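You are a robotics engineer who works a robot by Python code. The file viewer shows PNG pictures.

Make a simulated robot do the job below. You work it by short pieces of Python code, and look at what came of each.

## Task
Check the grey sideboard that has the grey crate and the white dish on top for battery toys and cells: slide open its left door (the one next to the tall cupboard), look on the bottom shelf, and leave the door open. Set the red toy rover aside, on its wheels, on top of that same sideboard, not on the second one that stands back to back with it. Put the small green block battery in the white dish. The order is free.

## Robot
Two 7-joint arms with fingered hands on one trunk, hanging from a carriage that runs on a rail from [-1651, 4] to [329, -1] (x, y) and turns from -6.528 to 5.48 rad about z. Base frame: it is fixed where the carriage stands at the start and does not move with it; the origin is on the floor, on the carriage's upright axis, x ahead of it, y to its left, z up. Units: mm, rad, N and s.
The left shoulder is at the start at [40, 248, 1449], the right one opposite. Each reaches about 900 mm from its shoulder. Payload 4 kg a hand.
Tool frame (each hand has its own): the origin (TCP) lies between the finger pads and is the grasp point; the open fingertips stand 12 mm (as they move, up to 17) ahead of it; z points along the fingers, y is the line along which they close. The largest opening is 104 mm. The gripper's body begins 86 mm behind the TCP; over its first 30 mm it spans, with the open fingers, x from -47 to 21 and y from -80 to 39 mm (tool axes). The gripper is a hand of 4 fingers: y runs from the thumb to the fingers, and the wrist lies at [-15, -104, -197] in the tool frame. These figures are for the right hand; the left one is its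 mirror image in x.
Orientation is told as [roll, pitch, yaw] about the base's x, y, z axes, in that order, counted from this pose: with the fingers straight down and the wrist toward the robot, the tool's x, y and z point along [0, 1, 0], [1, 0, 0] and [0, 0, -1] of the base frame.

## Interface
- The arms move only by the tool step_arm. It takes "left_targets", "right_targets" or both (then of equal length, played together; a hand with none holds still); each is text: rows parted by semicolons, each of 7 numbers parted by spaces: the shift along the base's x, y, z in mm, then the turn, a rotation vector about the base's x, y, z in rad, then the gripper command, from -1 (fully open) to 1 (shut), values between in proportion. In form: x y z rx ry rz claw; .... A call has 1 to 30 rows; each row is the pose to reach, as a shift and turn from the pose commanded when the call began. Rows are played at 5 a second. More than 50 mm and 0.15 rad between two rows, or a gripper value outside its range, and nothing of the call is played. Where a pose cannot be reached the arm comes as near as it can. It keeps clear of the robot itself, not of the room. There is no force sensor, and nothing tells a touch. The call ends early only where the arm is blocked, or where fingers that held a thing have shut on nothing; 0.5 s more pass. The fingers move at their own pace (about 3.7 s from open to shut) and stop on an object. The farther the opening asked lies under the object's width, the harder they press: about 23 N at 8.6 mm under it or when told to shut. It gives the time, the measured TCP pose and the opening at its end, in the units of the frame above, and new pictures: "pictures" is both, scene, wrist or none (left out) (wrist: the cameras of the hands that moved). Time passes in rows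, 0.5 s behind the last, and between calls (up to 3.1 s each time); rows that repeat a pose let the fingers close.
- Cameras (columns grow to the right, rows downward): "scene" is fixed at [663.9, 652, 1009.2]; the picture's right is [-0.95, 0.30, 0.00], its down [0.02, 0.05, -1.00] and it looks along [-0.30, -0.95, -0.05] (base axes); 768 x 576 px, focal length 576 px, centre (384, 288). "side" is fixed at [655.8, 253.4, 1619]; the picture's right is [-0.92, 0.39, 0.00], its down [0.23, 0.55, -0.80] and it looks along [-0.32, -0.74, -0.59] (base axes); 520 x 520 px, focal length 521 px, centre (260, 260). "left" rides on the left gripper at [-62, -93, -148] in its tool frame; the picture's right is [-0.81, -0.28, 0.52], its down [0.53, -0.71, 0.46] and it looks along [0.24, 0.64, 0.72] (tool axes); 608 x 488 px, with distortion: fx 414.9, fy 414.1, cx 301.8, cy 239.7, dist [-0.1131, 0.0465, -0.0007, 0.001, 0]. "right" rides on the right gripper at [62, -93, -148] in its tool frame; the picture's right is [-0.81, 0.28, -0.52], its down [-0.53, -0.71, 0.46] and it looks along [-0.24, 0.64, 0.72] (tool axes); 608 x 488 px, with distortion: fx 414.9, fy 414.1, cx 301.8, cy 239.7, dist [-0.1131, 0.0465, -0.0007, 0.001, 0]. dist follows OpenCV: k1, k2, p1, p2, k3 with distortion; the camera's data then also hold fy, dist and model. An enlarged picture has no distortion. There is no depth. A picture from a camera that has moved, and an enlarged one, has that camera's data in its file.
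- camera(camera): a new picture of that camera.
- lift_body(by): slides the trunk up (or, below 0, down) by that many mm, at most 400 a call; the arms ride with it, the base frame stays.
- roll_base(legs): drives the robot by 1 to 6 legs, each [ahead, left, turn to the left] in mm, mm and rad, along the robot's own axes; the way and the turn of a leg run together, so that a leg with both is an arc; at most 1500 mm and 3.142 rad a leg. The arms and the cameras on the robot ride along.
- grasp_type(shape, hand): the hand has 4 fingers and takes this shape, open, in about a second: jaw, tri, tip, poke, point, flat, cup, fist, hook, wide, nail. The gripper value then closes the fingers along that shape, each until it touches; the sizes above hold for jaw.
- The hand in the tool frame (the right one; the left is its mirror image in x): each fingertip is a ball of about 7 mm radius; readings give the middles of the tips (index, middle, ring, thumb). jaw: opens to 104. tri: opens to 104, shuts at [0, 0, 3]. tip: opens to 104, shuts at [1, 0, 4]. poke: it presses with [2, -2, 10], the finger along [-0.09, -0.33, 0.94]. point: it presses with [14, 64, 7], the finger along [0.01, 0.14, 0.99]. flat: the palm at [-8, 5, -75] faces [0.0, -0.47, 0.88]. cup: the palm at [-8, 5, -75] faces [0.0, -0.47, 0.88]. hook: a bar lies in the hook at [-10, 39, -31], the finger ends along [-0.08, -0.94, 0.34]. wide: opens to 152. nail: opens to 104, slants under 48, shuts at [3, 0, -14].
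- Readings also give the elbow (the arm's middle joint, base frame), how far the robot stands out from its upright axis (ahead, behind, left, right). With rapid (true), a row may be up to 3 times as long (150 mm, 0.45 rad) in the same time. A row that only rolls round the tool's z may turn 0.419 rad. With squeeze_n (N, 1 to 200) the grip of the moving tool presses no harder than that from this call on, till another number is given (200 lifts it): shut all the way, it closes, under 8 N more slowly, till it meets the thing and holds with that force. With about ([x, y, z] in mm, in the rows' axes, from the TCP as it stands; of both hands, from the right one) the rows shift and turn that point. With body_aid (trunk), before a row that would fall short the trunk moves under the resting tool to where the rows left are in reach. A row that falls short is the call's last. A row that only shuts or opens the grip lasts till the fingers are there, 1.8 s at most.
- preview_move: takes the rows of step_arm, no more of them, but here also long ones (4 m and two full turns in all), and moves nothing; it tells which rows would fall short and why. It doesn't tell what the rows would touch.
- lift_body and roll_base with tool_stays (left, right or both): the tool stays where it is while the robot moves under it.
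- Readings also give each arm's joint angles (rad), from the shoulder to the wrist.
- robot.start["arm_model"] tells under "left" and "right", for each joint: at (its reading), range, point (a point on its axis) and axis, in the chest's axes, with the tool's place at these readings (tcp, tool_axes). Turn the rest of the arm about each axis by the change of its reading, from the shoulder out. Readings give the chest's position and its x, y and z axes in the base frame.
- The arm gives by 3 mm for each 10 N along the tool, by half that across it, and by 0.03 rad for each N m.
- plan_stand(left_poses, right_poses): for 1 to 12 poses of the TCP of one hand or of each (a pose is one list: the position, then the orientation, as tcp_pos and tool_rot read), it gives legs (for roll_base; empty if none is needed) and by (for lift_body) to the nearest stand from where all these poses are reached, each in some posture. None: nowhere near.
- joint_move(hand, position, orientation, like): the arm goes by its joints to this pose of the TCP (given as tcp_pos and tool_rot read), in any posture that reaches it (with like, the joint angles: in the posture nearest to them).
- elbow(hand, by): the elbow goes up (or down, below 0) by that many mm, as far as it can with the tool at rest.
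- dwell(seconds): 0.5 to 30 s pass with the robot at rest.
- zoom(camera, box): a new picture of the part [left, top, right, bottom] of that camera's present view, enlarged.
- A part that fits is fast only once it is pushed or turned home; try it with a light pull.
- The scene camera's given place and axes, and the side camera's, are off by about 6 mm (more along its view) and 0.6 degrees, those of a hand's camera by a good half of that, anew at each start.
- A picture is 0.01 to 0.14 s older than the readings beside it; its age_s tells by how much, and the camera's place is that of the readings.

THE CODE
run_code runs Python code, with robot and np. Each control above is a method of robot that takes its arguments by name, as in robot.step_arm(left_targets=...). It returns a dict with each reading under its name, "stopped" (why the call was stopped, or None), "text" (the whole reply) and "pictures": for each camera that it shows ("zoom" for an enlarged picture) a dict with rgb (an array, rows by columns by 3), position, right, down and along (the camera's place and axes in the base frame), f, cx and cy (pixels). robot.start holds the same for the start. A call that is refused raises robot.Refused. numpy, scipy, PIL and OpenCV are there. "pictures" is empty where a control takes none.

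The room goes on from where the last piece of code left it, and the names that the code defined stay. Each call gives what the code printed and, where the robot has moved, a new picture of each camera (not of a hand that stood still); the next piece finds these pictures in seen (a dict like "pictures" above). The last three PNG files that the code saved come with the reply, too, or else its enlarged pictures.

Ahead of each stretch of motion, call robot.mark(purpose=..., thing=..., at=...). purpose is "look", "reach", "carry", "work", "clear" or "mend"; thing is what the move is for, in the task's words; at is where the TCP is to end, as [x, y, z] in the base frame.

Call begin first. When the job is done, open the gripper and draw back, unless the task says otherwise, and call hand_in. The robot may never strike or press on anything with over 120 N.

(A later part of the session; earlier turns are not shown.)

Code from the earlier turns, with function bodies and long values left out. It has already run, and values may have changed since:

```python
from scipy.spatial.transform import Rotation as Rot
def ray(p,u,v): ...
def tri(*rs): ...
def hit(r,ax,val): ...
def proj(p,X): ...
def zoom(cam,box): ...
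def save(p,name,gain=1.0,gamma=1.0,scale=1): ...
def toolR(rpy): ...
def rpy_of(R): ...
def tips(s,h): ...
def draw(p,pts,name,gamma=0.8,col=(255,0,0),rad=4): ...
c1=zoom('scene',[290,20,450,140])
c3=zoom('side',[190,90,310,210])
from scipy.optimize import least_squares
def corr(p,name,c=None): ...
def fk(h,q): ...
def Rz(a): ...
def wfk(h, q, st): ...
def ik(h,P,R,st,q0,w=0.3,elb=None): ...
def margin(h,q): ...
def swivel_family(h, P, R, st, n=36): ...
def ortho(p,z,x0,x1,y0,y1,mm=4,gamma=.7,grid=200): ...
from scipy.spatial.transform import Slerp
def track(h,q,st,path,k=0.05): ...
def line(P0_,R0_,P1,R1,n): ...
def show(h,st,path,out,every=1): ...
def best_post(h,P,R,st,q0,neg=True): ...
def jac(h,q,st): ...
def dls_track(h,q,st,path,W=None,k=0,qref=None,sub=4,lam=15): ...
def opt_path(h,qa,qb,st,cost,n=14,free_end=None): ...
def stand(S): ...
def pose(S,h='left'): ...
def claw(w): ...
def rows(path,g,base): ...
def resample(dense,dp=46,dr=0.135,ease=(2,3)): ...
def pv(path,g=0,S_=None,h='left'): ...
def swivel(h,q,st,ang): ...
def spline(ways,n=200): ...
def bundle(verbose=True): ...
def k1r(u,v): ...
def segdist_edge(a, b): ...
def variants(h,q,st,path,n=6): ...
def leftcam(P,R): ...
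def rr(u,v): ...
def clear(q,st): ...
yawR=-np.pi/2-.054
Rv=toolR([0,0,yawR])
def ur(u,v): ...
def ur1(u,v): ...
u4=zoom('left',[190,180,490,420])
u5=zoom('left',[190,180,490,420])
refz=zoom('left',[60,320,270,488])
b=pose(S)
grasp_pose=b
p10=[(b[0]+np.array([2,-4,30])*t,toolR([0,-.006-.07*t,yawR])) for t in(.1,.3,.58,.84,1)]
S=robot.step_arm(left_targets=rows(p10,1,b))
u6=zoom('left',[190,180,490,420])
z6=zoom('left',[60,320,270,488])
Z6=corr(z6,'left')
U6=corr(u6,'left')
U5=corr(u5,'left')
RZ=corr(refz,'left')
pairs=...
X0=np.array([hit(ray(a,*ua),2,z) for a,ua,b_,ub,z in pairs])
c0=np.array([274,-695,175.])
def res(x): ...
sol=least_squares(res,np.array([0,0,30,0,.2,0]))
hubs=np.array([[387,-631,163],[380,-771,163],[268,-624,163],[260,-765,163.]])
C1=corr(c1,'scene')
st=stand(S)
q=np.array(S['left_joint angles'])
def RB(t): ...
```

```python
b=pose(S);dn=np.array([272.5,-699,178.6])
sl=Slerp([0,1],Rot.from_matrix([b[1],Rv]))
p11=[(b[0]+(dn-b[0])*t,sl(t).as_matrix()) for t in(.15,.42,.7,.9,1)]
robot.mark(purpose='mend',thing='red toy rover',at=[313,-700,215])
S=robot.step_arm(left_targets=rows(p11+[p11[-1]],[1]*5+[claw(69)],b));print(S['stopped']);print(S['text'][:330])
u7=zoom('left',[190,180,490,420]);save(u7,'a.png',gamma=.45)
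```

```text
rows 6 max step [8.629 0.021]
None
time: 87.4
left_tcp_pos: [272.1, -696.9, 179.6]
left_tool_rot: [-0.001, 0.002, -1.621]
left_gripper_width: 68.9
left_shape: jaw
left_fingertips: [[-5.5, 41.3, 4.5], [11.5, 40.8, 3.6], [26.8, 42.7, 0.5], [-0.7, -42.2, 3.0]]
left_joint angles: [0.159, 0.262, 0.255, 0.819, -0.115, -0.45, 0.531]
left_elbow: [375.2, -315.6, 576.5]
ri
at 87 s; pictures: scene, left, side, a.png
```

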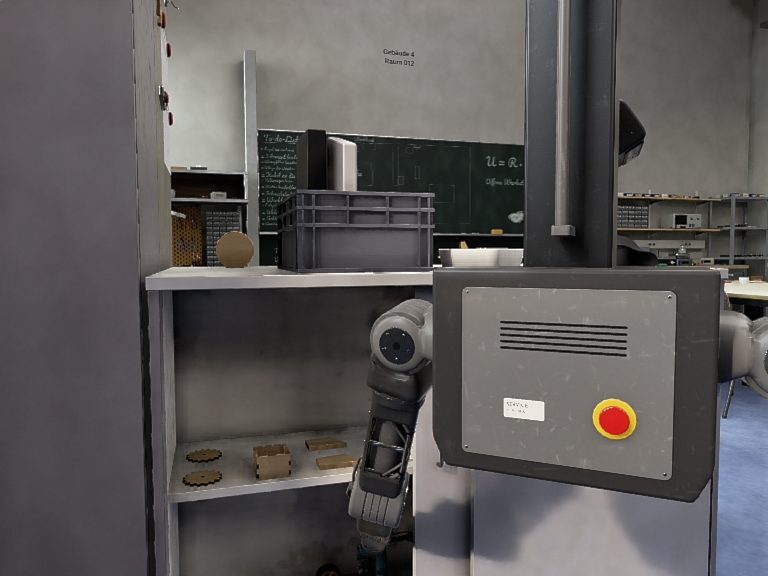

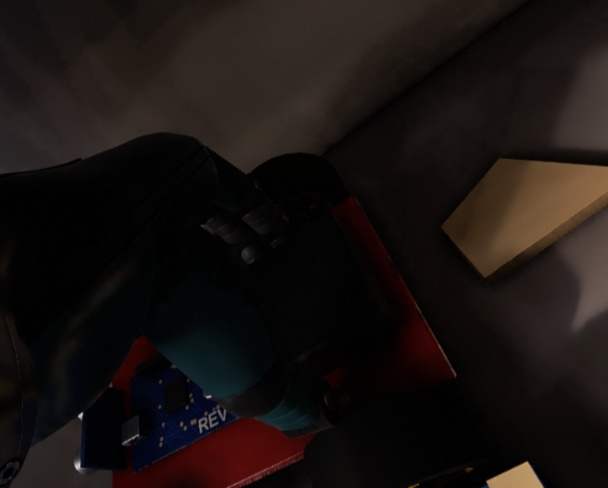

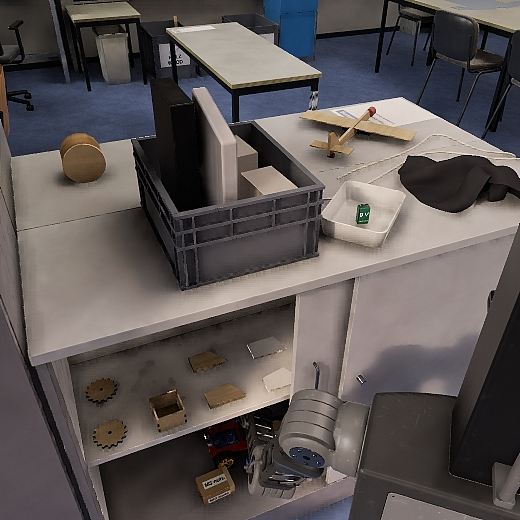

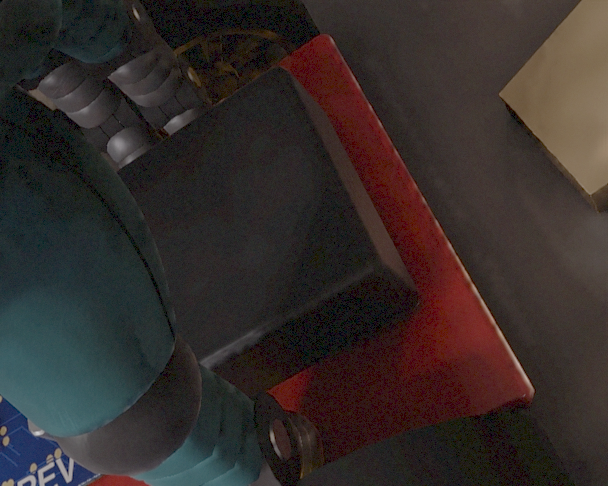

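```python
U7=corr(u7,'left');a=hit(ray(U7,328,31),2,165);c=hit(ray(U7,536,399),2,165);print(a,c,np.linalg.norm(a-c))
a0=hit(ray(U5,326,35),2,165);c0_=hit(ray(U5,537,402),2,165);print(a0,c0_)
yw=np.arctan2(-(c-a)[0],(c-a)[1]);u=np.array([np.cos(yw),np.sin(yw),0]);Cn=(a+c)/2+95*u;print(yw,Cn)
yawR=-np.pi/2+yw;Rv=toolR([0,0,yawR]);b=pose(S)
hov=Cn-10.8*u;hov[2]=214
Rp=toolR([0,-.05,yawR])
p12=resample(spline([b,(b[0]+[0.5,0,14],b[1]),(b[0]+[8,-.5,30],toolR([0,-.03,yawR])),(hov,Rp)]),dp=16,ease=(1,2))
print([p.round().tolist() for p,R in p12])
gg=[claw(69) if p[2]<208 else claw(100) for p,R in p12]
S=robot.step_arm(left_targets=rows(p12,gg,b));print(S['stopped']);print(S['text'][:330])
if S['stopped'] is None:
    S=robot.grasp_type(shape='wide',hand='left');print(S['stopped']);print(S['text'][:330])
print(clear(np.array(S['left_joint angles']),stand(S)))
u8=zoom('left',[170,168,570,488]);Tn=tips(S,'left');save(u8,'a.png',gamma=.45,scale=1.5)
u9=zoom('scene',[295,480,423,576]);save(u9,'b.png',gamma=.5)
```

```text
[ 222.2 -750.5  165. ] [ 228.2 -643.3  165. ] 107.36777915184801
[ 225.3 -746.8  165. ] [ 230.7 -640.3  165. ]
-0.05591181375700373 [ 320.05154746 -702.20885527  165.        ]
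[[272.0, -697.0, 187.0], [274.0, -697.0, 200.0], [282.0, -698.0, 211.0], [296.0, -699.0, 214.0], [305.0, -701.0, 214.0], [309.0, -702.0, 214.0]]
rows 6 max step [13.847  0.028]
None
time: 89.1
left_tcp_pos: [308.3, -702.1, 212.8]
left_tool_rot: [0.0, -0.05, -1.627]
left_gripper_width: 99.1
left_shape: jaw
left_fingertips: [[-5.9, 56.7, 3.1], [10.3, 56.5, 4.0], [27.1, 58.2, 0.0], [1.1, -58.1, 2.2]]
left_joint angles: [0.01, 0.305, 0.276, 1.044, -0.017, -0.501, 0.489]
left_elbow: [414.5, -288.0, 573.4]
right_
None
time: 90.0
left_tcp_pos: [308.5, -702.1, 212.9]
left_tool_rot: [0.0, -0.05, -1.63]
left_gripper_width: 150.7
left_shape: wide
left_fingertips: [[-6.3, 81.7, -13.6], [11.4, 80.5, -11.1], [27.1, 79.0, -12.9], [-0.6, -83.4, -15.3]]
left_joint angles: [0.01, 0.304, 0.276, 1.045, -0.017, -0.501, 0.489]
left_elbow: [416.6, -287.1, 572
('fore', (77, 110), 'elbow', 236, 'cam', 86)
at 90 s; pictures: scene, left, side, a.png, b.png
```

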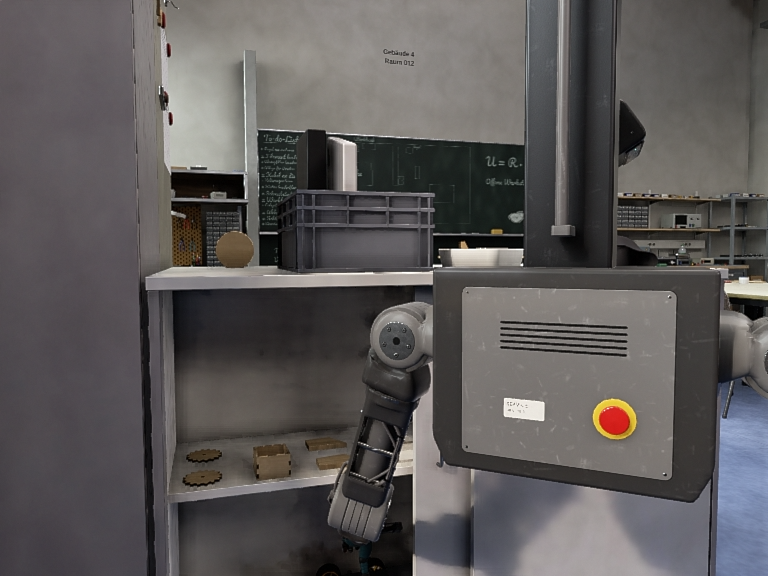

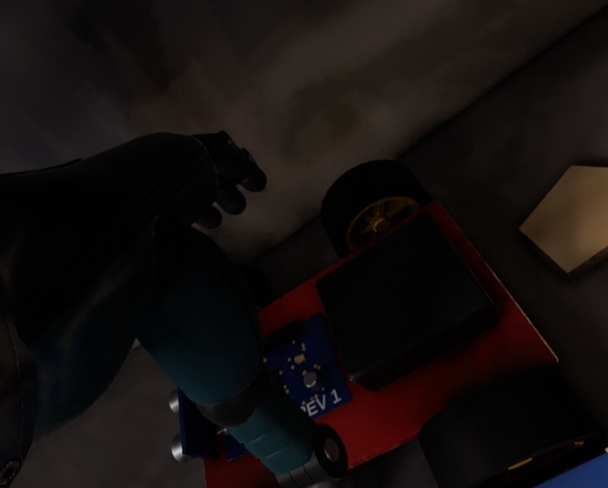

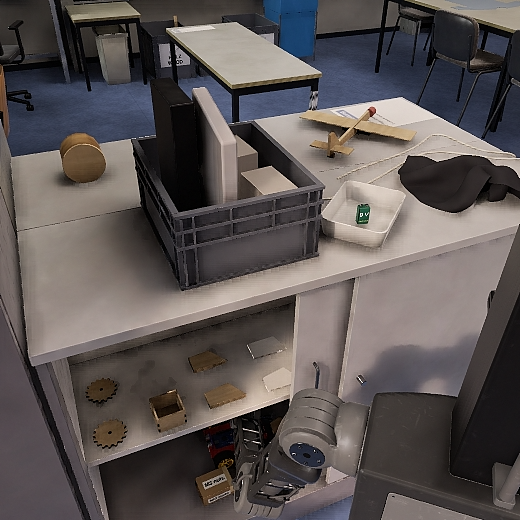

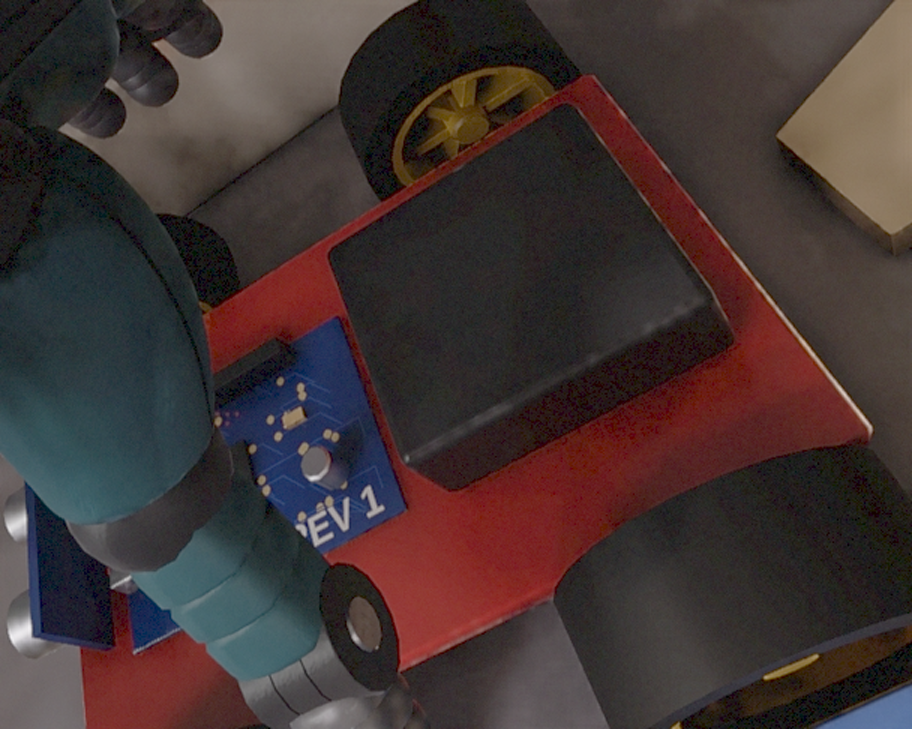

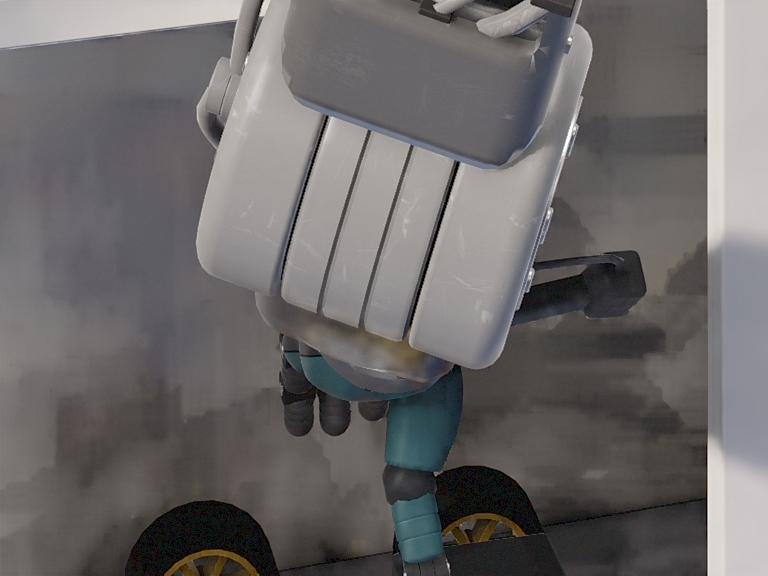

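```python
U8=corr(u8,'left');U9=corr(u9,'scene')
def u8r(u,v):return ray(U8,u/1.5,v/1.5)
a=hit(u8r(592,71),2,164.5);c=hit(u8r(877,437),2,164.5);e1=hit(u8r(215,305),2,164.5);e2=hit(u8r(410,663),2,164.5);f_=hit(u8r(83,690),2,164.5)
print(a,c,e1,e2,f_)
yw=(np.arctan2(*(e1-a)[[1,0]])+np.arctan2(*(e2-c)[[1,0]]))/2;u=np.array([np.cos(yw),np.sin(yw),0]);L=(f_-(a+c)/2)@u;Cn=(a+c)/2+95*u;print(yw,L,Cn)
print('rear far hub',hit(u8r(468,124),2,163),'near rear wheel front',hit(u8r(554,600),2,163),hit(u8r(605,725),2,163))
print('scene: far wheels',[hit(ray(U9,*uv),1,-765) for uv in[(207,550),(482,515)]],'fingers',[hit(ray(U9,*uv),1,-782) for uv in[(299,420),(336,420),(372,405)]],tips(S,'left').round(1))
```

```text
[ 222.9 -750.3  164.5] [ 229.6 -642.4  164.5] [ 349.  -759.3  164.5] [ 330.1 -648.2  164.5] [ 415.6 -679.9  164.5]
-0.06444930338957 187.897426113818 [ 321.05276693 -702.46844606  164.5       ]
rear far hub [ 257.4 -761.5  163. ] near rear wheel front [ 297.  -645.6  163. ] [ 299.  -623.6  163. ]
scene: far wheels [array([ 377.3, -765. ,  187.4]), array([ 253.5, -765. ,  182.2])] fingers [array([ 332.1, -782. ,  229.5]), array([ 315.4, -782. ,  226.9]), array([ 299. , -782. ,  231.1])] [[ 297.4 -782.5  230.6]
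 [ 315.2 -782.5  228. ]
 [ 330.9 -781.8  229.7]
 [ 312.9 -618.2  224. ]]
at 90 s; pictures: none, as the robot has not moved
```

```python
def clw(w): return float(1-2*w/152)
yawR=-np.pi/2-.06;Rg=toolR([0,.04,yawR]);Ga=np.array([308.9,-701.9,156.5]);b=pose(S)
sl=Slerp([0,1],Rot.from_matrix([b[1],Rg]))
p13=[(b[0]+(Ga-b[0])*t,sl(t).as_matrix()) for t in(.1,.26,.45,.62,.76,.87,.95,1)]
t=pv(p13,clw(124));print(t)
if t.startswith('every'):
    robot.mark(purpose='reach',thing='red toy rover',at=Ga.tolist())
    S=robot.step_arm(left_targets=rows(p13,clw(124),b));print(S['stopped']);print(S['text'][:330])
    print(clear(np.array(S['left_joint angles']),stand(S)),tips(S,'left').round(1))
    v1=zoom('left',[170,128,620,488]);save(v1,'a.png',gamma=.45,scale=1.5)
```

```text
every row is in reach
rows 8 max step [10.716  0.017]
None
time: 91.9
left_tcp_pos: [308.7, -702.0, 156.2]
left_tool_rot: [0.001, 0.036, -1.629]
left_gripper_width: 123.1
left_shape: wide
left_fingertips: [[-6.4, 68.4, -3.0], [11.1, 69.3, -2.6], [26.5, 70.2, -5.9], [-0.3, -68.2, -4.1]]
left_joint angles: [0.227, 0.346, 0.201, 0.599, 0.065, -0.342, 0.412]
left_elbow: [377.6, -344.0, 592.
('fore', (78, 109), 'elbow', 185, 'cam', 100) [[ 298.3 -770.   156.7]
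 [ 315.7 -771.9  156.3]
 [ 331.1 -773.8  159.6]
 [ 312.4 -634.1  162.8]]
Traceback (most recent call last):
  File "code67", line 10, in <module>
    v1=zoom('left',[170,128,620,488]);save(v1,'a.png',gamma=.45,scale=1.5)
  File "code2", line 27, in zoom
    return robot.zoom(camera=cam,box=[int(b) for b in box])['pictures']['zoom']
           ~~~~~~~~~~^^^^^^^^^^^^^^^^^^^^^^^^^^^^^^^^^^^^^^
Refused: 620 is not a number from 0 to 608
at 92 s; pictures: scene, left, side
```

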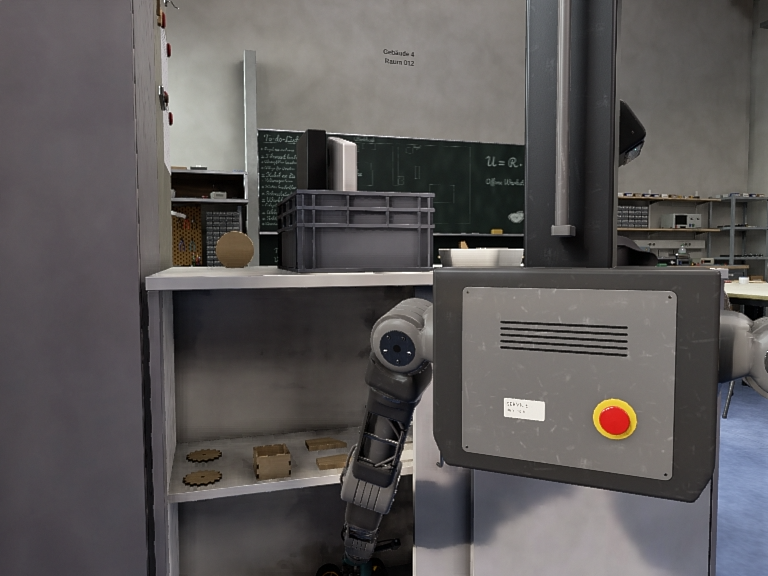

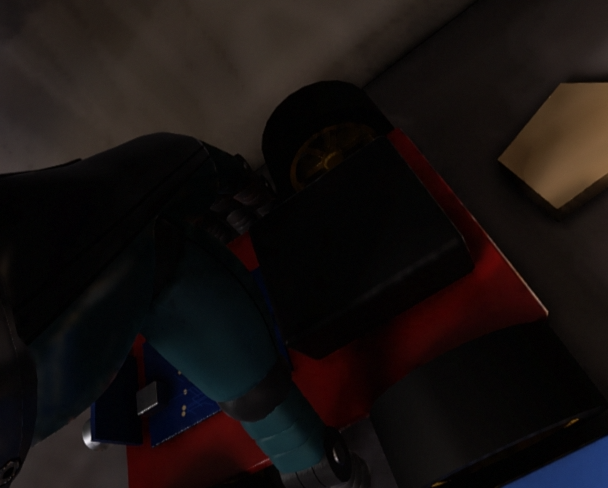

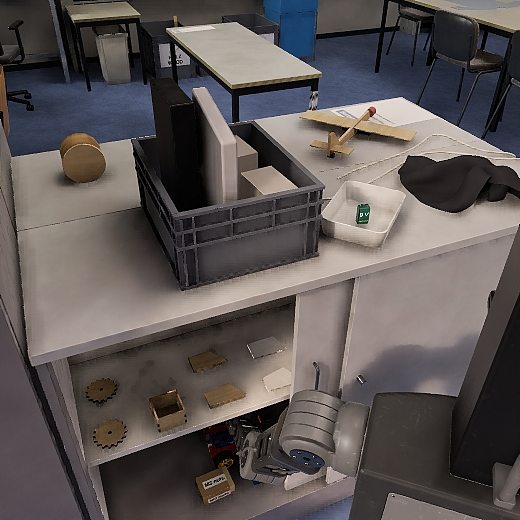

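```python
v1=zoom('left',[150,110,600,488]);save(v1,'a.png',gamma=.45,scale=1.5)
v2=zoom('left',[240,380,375,488]);save(v2,'b.png',gamma=.45)
v3=zoom('left',[180,140,330,260]);save(v3,'c.png',gamma=.4)
c=corr(seen['left'],'left')
print(tri(ray(c,399,126),u8r(592,71)),tri(ray(c,550,312),u8r(877,437)),tri(ray(c,152,447),u8r(132,654)))
print(hit(ray(c,399,126),2,164.5),hit(ray(c,550,312),2,164.5))
```

```text
(array([ 222.2, -755.9,  157.9]), [0.3, 0.3]) (array([ 230.9, -640.3,  175.2]), [0.7, 0.7]) (array([ 406.1, -685.4,  155.3]), [0.0, 0.0])
[ 223.9 -749.3  164.5] [ 229.2 -643.8  164.5]
at 92 s; pictures: a.png, b.png, c.png
```

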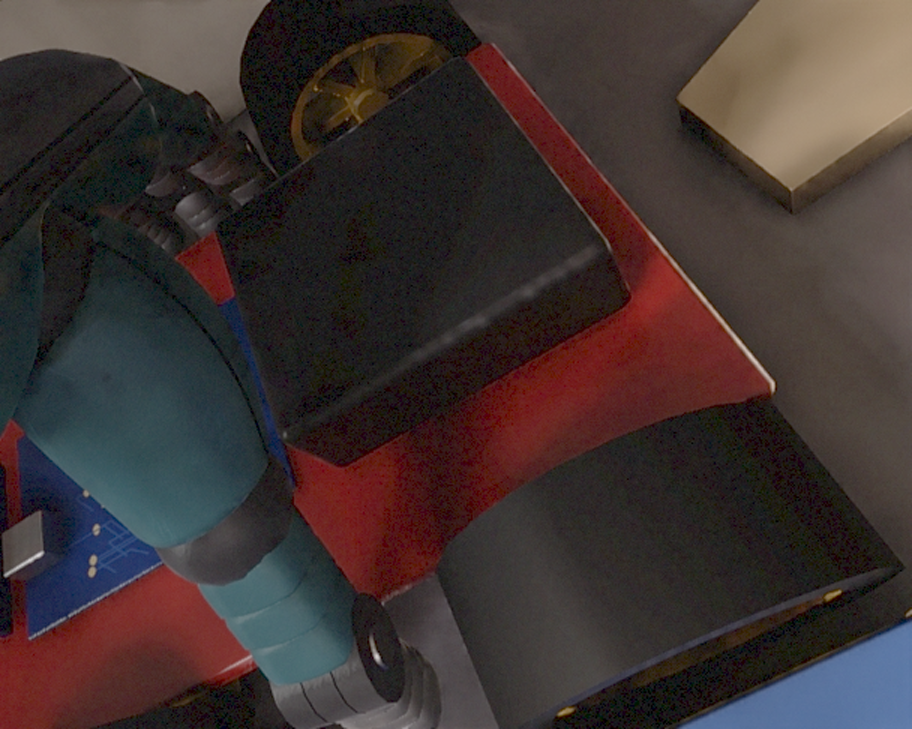

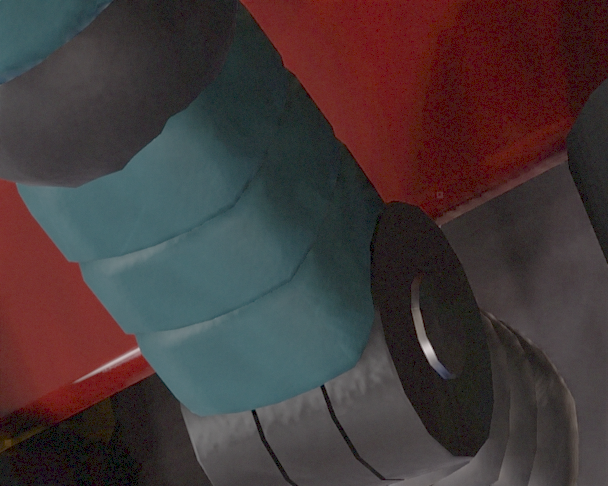

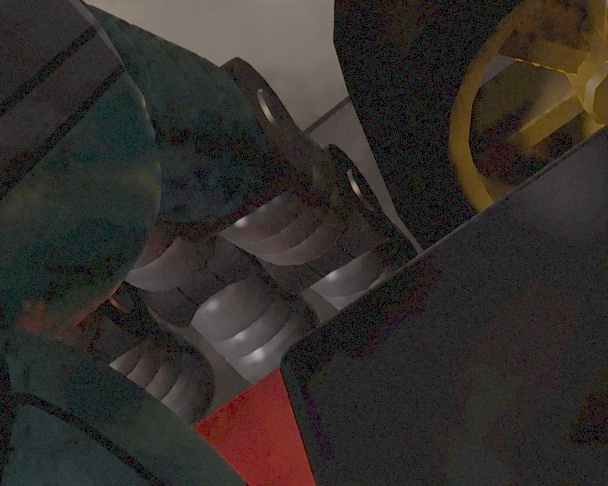

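```python
S=robot.step_arm(left_targets='0 0 -3 0 0 0 %.3f; 0 0 -5 0 0 0 %.3f; 0 0 -5 0 0 0 %.3f; 0 0 -5 0 0 0 1'%(clw(124),clw(120),clw(120)));print(S['stopped']);print(S['text'][:330])
print(clear(np.array(S['left_joint angles']),stand(S)),tips(S,'left').round(1))
v4=zoom('left',[150,110,600,488]);save(v4,'a.png',gamma=.45,scale=1.5)
v5=zoom('left',[240,380,375,488]);v6=zoom('left',[180,140,330,260]);save(np.hstack([v5['rgb'],v6['rgb']]),'b.png',gamma=.4)
```

```text
None
time: 94.5
left_tcp_pos: [309.6, -701.2, 151.9]
left_tool_rot: [-0.004, 0.042, -1.634]
left_gripper_width: 109.5
left_shape: wide
left_fingertips: [[-6.0, 61.9, 0.7], [10.7, 53.0, 4.3], [28.0, 58.8, -1.2], [-0.3, -59.3, 1.3]]
left_joint angles: [0.253, 0.353, 0.185, 0.545, 0.094, -0.318, 0.387]
left_elbow: [376.5, -349.5, 593.0]
('fore', (76, 109), 'elbow', 180, 'cam', 101) [[ 299.7 -762.5  148.6]
 [ 316.9 -754.5  145.3]
 [ 333.8 -761.6  150.5]
 [ 313.  -642.   153.1]]
at 95 s; pictures: scene, left, side, a.png, b.png
```

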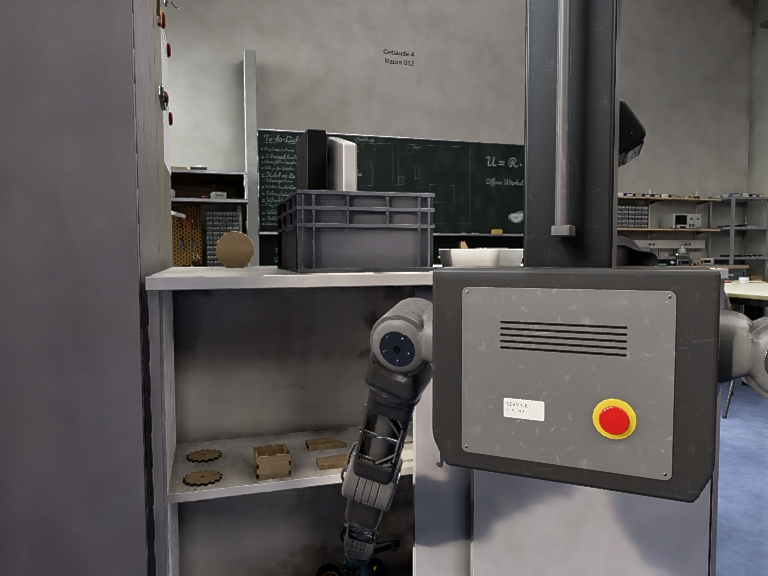

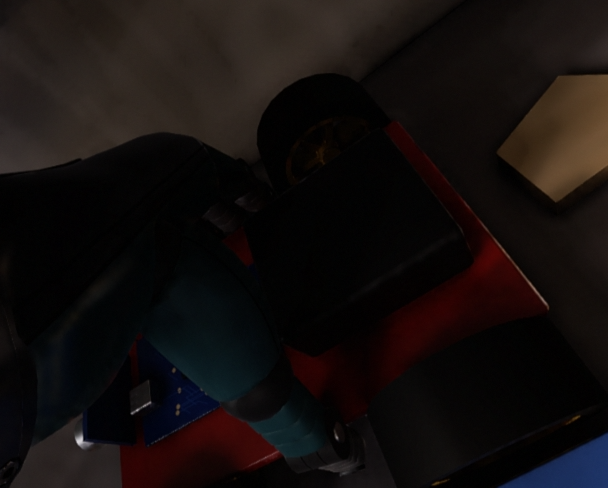

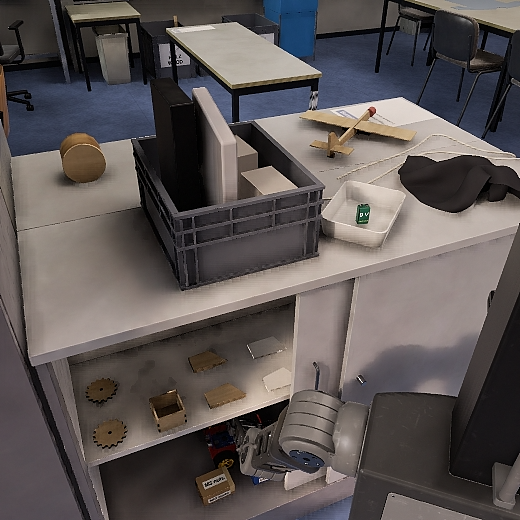

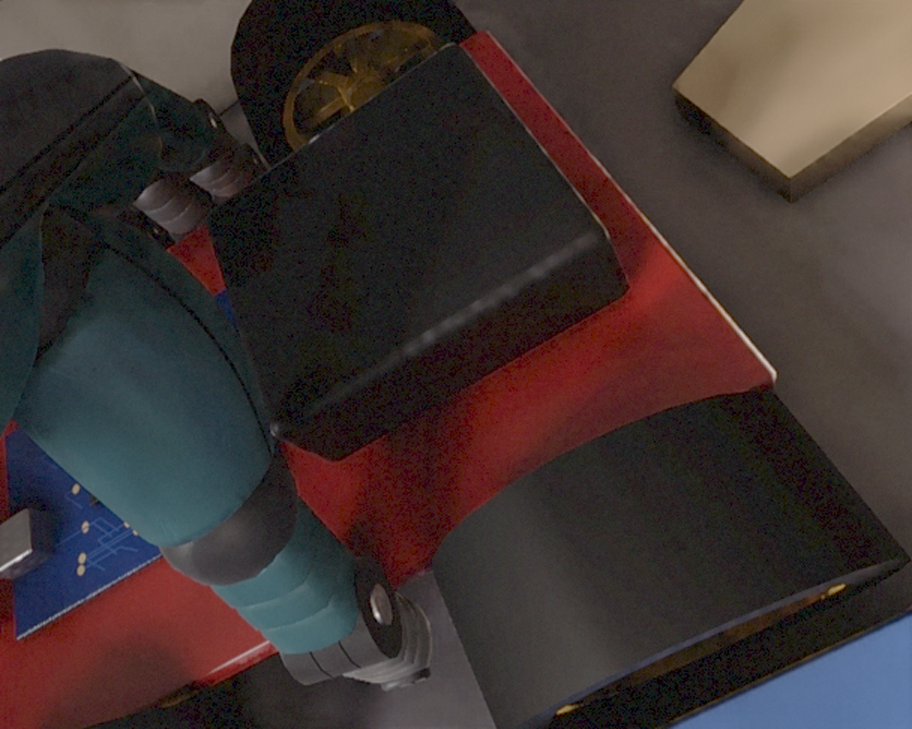

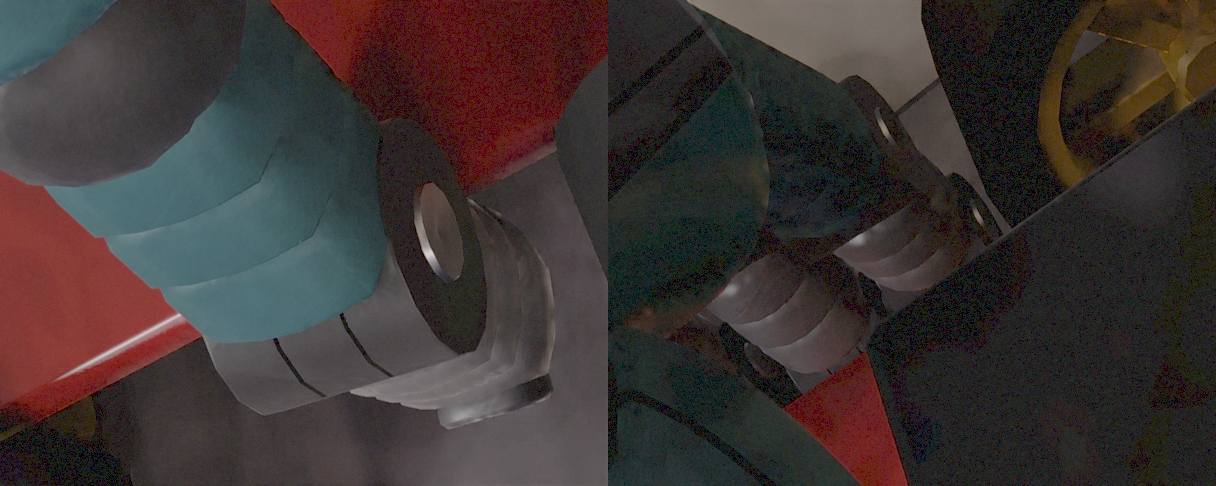

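```python
refA=robot.camera(camera='left')['pictures']['left'];refAz=zoom('left',[60,320,270,488]);gA=pose(S)
b=pose(S)
p14=[(b[0]+np.array([2,-2,42])*t,toolR([0,.04-.1*t,yawR])) for t in(.07,.22,.45,.7,.9,1)]
robot.mark(purpose='carry',thing='red toy rover',at=[620,-580,991])
S=robot.step_arm(left_targets=rows(p14,1,b));print(S['stopped']);print(S['text'][:330])
v7=zoom('left',[150,110,600,488]);z7=zoom('left',[60,320,270,488])
save(np.vstack([np.hstack([v4['rgb'],v7['rgb']]),np.hstack([refAz['rgb'],z7['rgb']])]),'a.png',gamma=.45)
print(clear(np.array(S['left_joint angles']),stand(S)))
v8=zoom('scene',[295,480,423,576]);save(v8,'b.png',gamma=.5)
```

```text
rows 6 max step [10.524  0.025]
None
time: 96.2
left_tcp_pos: [310.6, -708.1, 198.0]
left_tool_rot: [0.003, -0.049, -1.627]
left_gripper_width: 51.0
left_shape: wide
left_fingertips: [[-6.6, 37.5, 2.9], [10.8, 30.1, 3.0], [27.2, 48.3, 0.9], [1.7, -38.3, 3.4]]
left_joint angles: [0.061, 0.307, 0.271, 0.932, -0.031, -0.442, 0.487]
left_elbow: [408.7, -300.0, 574.8]
r
('fore', (82, 109), 'elbow', 222, 'cam', 92)
at 96 s; pictures: scene, left, side, a.png, b.png
```

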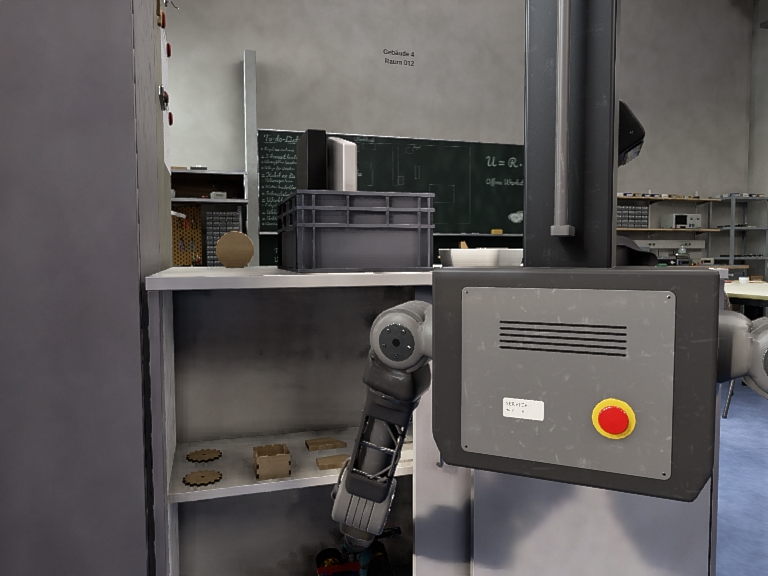

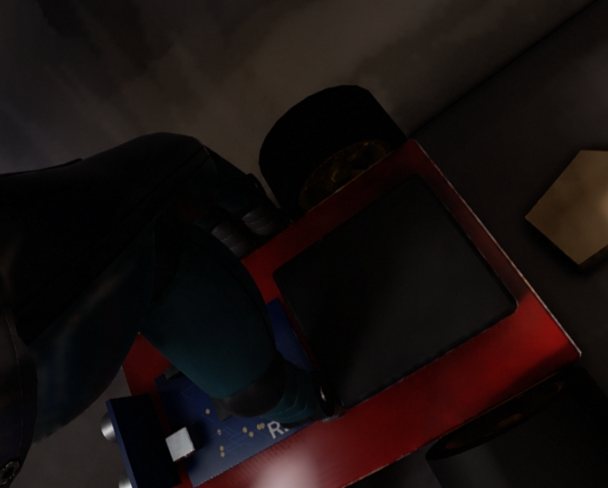

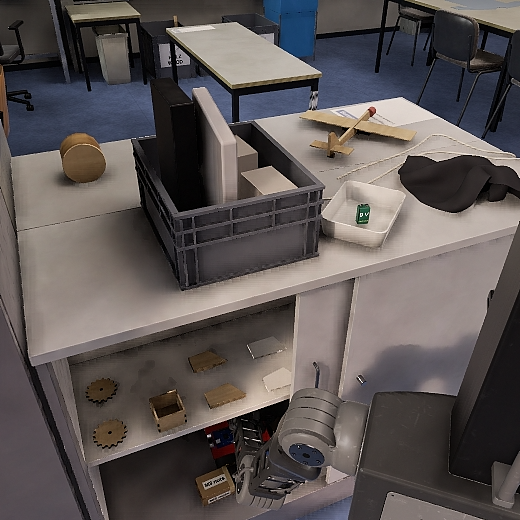

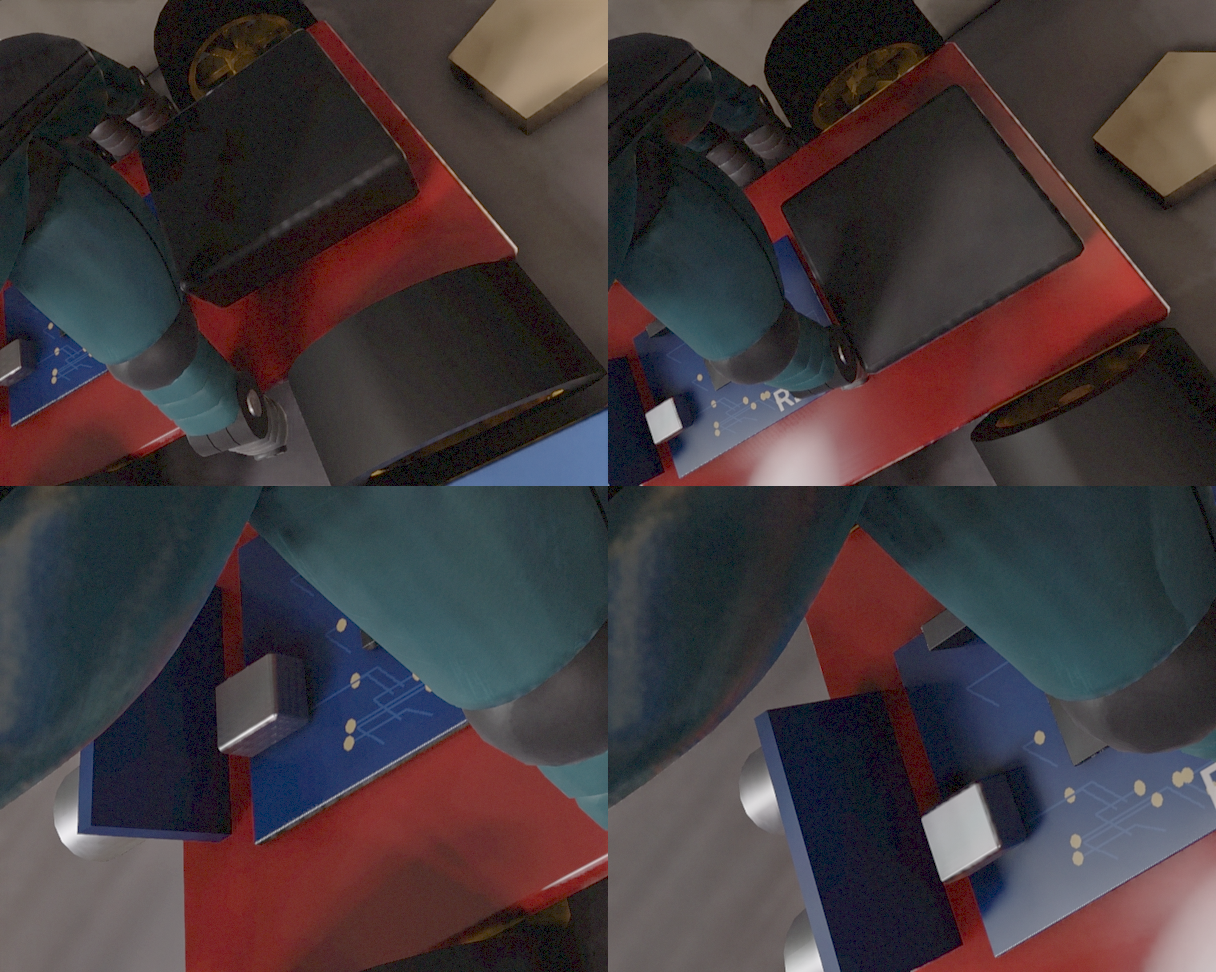

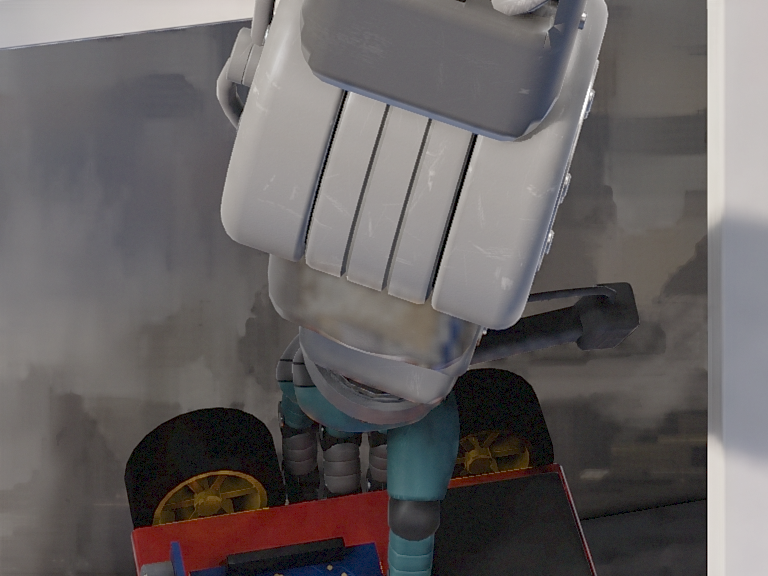

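```python
cc=robot.camera(camera='left');print(cc['text'][:400]);w1=cc['pictures']['left'];save(w1,'a.png',gamma=.45,scale=1.5)
w2=zoom('left',[260,330,400,442]);save(w2,'b.png',gamma=.4)
w3=zoom('side',[180,400,300,520]);save(w3,'c.png',gamma=.5,scale=1.5)
V4=corr(v4,'left');V7=corr(v7,'left');RA=corr(refAz,'left');Z7=corr(z7,'left')
pairs=[(V4,(325,19),V7,(954-608,40),163),(V4,(519,251),V7,(1172-608,313),163),(RA,(256,843-486),Z7,(996-608,956-486),164.5),(RA,(240,548-486),Z7,(892-608,650-486),164.5),(RA,(341,624-486),Z7,(1039-608,738-486),164.5)]
X0=np.array([hit(ray(a,*ua),2,z) for a,ua,b_,ub,z in pairs]);c0=np.array([320,-702.5,163.])
sol=least_squares(res,np.array([0,0,30,-.3,0,0]));print(sol.x.round(3),sol.fun.round(1))
def mv(X):return (np.array(X,float)-c0)@Rot.from_rotvec(sol.x[3:]).as_matrix().T+c0+sol.x[:3]
print('near wheel bottoms outer',mv([[265,-614,130],[385,-621,130]]).round(1),'tops',mv([[265,-614,196],[385,-621,196]]).round(1),'far edge',mv([[317,-757,163]]).round(1),'box near front top',mv([[305,-673,189]]).round(1))
print(tips(S,'left').round(1))
```

```text
taken
[ 0.624 10.111 28.132 -0.394  0.019  0.038] [ 0.1  1.4  1.2 -0.1  0.9 -0.6  0.1  2.2 -1.8 -2.1]
near wheel bottoms outer [[ 261.7 -625.2  128.2]
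 [ 381.9 -627.7  127.7]] tops [[ 262.5 -599.9  189.1]
 [ 382.6 -602.4  188.7]] far edge [[ 319.8 -742.8  212.1]] box near front top [[ 304.7 -655.7  204.2]]
[[ 301.9 -745.3  196.9]
 [ 319.7 -738.9  196.5]
 [ 335.  -757.8  199.5]
 [ 314.4 -670.2  192.7]]
at 96 s; pictures: a.png, b.png, c.png
```

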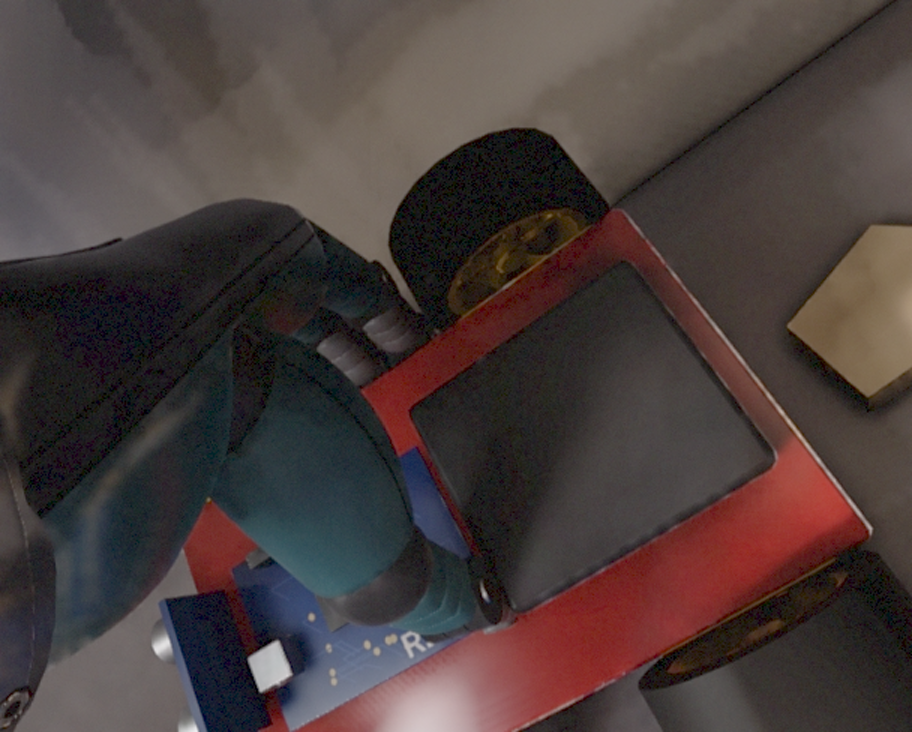

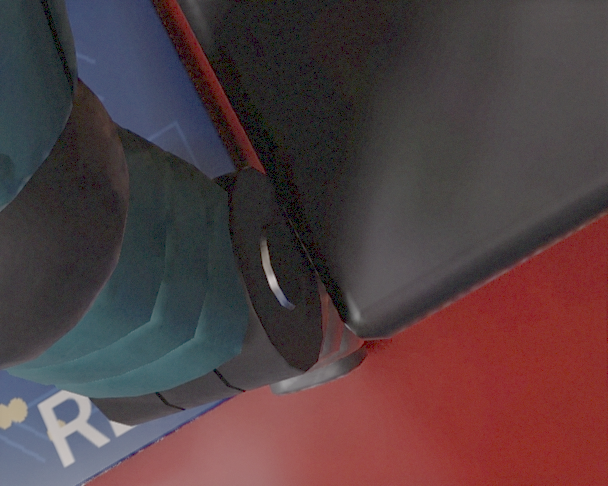

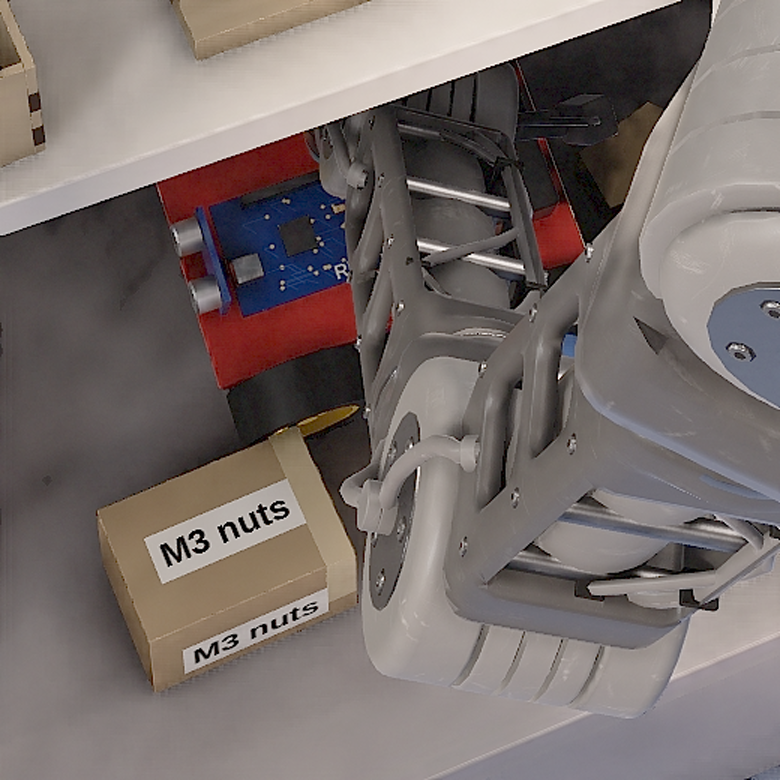

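```python
W3=corr(w3,'side');print('M3 box now',hit(ray(W3,156/1.5,692/1.5),2,130),hit(ray(W3,358/1.5,602/1.5),2,130),'before',hit(k1r(208,921),2,130),hit(k1r(478,798),2,130))
def toolhit(p,uv,PR,x):
    o,d=ray(corr(p,'left'),*uv);o=PR[1].T@(o-PR[0]);d=PR[1].T@d;return (o+d*(x-o[0])/d[0]).round(1)
print('thumb joint open',toolhit(v2,(443,325),(np.array([308.7,-702,156.2]),toolR([0.001,0.036,-1.629])),-8.5),'shut',toolhit(v5,(438,232),gA,-8.5))
print('thumb joint on box',toolhit(u5,(270,402),grasp_pose,-8.5),'open 68',toolhit(u4,(281,440),grasp_pose,-8.5))
st=stand(S);q=np.array(S['left_joint angles'])
def RB(t,yw=-.06): return Rz(yw)@Rot.from_euler('x',-t).as_matrix()@toolR([0,0,-np.pi])
for t in(.55,.65,.75):
    P=np.array([270,-697,216.]);R=RB(t)
    q1_,e=ik('left',P,R,st,np.array([0.05,.3,.45,.87,-1.8,.7,0.7]),w=3);q1_=dls_track('left',q1_,st,[(P,R)])[0][0]
    for ang in(-.3,0,.3):
        qs=swivel('left',q1_,st,ang);print(t,ang,qs.round(2),wfk('left',qs,st)[2][3].round(),clear(qs,st))
        seq=[(np.array([270,-697,180.]),R),(np.array([272,-700,246.]),RB(t+.05)),(np.array([340,-610,250.]),RB(t+.05))]
        a=(P,R);qq=qs
        for nxt in seq:
            o=dls_track('left',qq,st,line(*a,*nxt,8));qq=o[-1][0];a=nxt
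            if ang==0:print('       ',nxt[0],qq.round(2),round(o[-1][1],1),clear(qq,st))
```

```text
M3 box now [ 485.6 -538.4  130. ] [ 386.6 -542.6  130. ] before [ 485.4 -538.9  130. ] [ 385.8 -544.   130. ]
thumb joint open [ -8.5 -67.3 -24.8] shut [ -8.5 -59.1 -18.2]
thumb joint on box [ -8.5 -40.1 -17.5] open 68 [ -8.5 -48.  -19. ]
0.55 -0.3 [ 0.15  0.23  0.65  0.86 -2.09  0.87  0.77] [ 379. -311.  574.] ('fore', (75, 137), 'elbow', 215, 'cam', 147)
0.55 0 [ 0.08  0.34  0.4   0.86 -1.86  0.76  0.84] [ 411. -316.  580.] ('fore', (71, 150), 'elbow', 211, 'cam', 147)
        [ 270. -697.  180.] [ 0.23  0.35  0.44  0.54 -1.77  0.74  0.57] 0.1 ('fore', (75, 142), 'elbow', 180, 'cam', 146)
        [ 272. -700.  246.] [-0.    0.33  0.41  1.04 -1.89  0.76  0.92] 0.0 ('fore', (62, 155), 'elbow', 231, 'cam', 148)
        [ 340. -610.  250.] [-0.34  0.25  0.51  1.35 -1.81  0.79  0.9 ] 0.0 ('fore', (93, 208), 'elbow', 323, 'cam', 206)
0.55 0.3 [ 0.04  0.46  0.15  0.86 -1.61  0.64  0.87] [ 440. -329.  592.] ('fore', (62, 160), 'elbow', 202, 'cam', 147)
0.65 -0.3 [ 0.13  0.18  0.69  0.89 -2.03  0.83  0.63] [ 375. -297.  569.] ('fore', (89, 136), 'elbow', 229, 'cam', 144)
0.65 0 [ 0.05  0.3   0.44  0.89 -1.8   0.71  0.69] [ 409. -301.  574.] ('fore', (86, 148), 'elbow', 225, 'cam', 144)
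        [ 270. -697.  180.] [ 0.2   0.31  0.5   0.58 -1.69  0.7   0.41] 0.1 ('fore', (92, 141), 'elbow', 193, 'cam', 144)
        [ 272. -700.  246.] [-0.03  0.29  0.44  1.06 -1.83  0.7   0.77] 0.0 ('fore', (77, 152), 'elbow', 244, 'cam', 146)
        [ 340. -610.  250.] [-0.35  0.2   0.55  1.35 -1.74  0.74  0.73] 0.0 ('fore', (108, 208), 'elbow', 336, 'cam', 208)
0.65 0.3 [ 0.01  0.42  0.19  0.89 -1.54  0.59  0.71] [ 439. -314.  585.] ('fore', (78, 157), 'elbow', 215, 'cam', 144)
0.75 -0.3 [ 0.12  0.14  0.75  0.89 -1.96  0.8   0.45] [ 368. -286.  565.] ('fore', (103, 134), 'elbow', 239, 'cam', 142)
0.75 0 [ 0.04  0.25  0.5   0.89 -1.72  0.68  0.5 ] [ 403. -289.  569.] ('fore', (101, 145), 'elbow', 236, 'cam', 142)
        [ 270. -697.  180.] [ 0.18  0.27  0.57  0.58 -1.61  0.69  0.21] 0.1 ('fore', (107, 140), 'elbow', 201, 'cam', 142)
        [ 272. -700.  246.] [-0.04  0.24  0.5   1.06 -1.75  0.67  0.58] 0.0 ('fore', (92, 149), 'elbow', 256, 'cam', 144)
        [ 340. -610.  250.] [-0.34  0.14  0.59  1.34 -1.66  0.72  0.54] 0.0 ('fore', (125, 209), 'elbow', 347, 'cam', 209)
0.75 0.3 [-0.01  0.37  0.25  0.89 -1.45  0.55  0.51] [ 434. -300.  579.] ('fore', (95, 152), 'elbow', 227, 'cam', 142)
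at 96 s; pictures: none, as the robot has not moved
```

```python
cmd=(gA[0]+np.array([2,-2,42]),toolR([0,-.06,yawR]))
seq=[(-704,195,68),(-702,193,76),(-700,190,84),(-698,187,92),(-697,183,99),(-699,177,104),(-701.5,170,107),(-703.5,163,110),(-706,158,115),(-708.5,157,122),(-709.5,157,126)]
pth=[(np.array([310,y,z],float),toolR([0,-.06+.04*i/10,yawR+.02*i/10])) for i,(y,z,w_) in enumerate(seq)]
robot.mark(purpose='mend',thing='red toy rover',at=pth[-1][0].tolist())
S=robot.step_arm(left_targets=rows(pth,[clw(w_) for y,z,w_ in seq],cmd));print(S['stopped']);print(S['text'][:330]);print(tips(S,'left').round(1))
x1=zoom('left',[150,110,600,488]);save(x1,'a.png',gamma=.45,scale=1.5)
x2=zoom('scene',[295,480,423,576]);save(x2,'b.png',gamma=.5)
```

```text
rows 11 max step [7.433 0.004]
None
time: 99.1
left_tcp_pos: [309.5, -711.8, 163.6]
left_tool_rot: [0.002, 0.021, -1.616]
left_gripper_width: 129.0
left_shape: wide
left_fingertips: [[-6.8, 68.7, -3.9], [10.1, 70.0, -3.6], [28.3, 70.0, -6.6], [1.0, -72.5, -6.1]]
left_joint angles: [0.243, 0.34, 0.22, 0.595, 0.017, -0.347, 0.443]
left_elbow: [373.3, -349.5, 591.7]

[[ 299.6 -780.2  166. ]
 [ 316.4 -782.2  165.7]
 [ 334.6 -783.1  168.8]
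 [ 313.8 -639.6  171.2]]
at 99 s; pictures: scene, left, side, a.png, b.png
```

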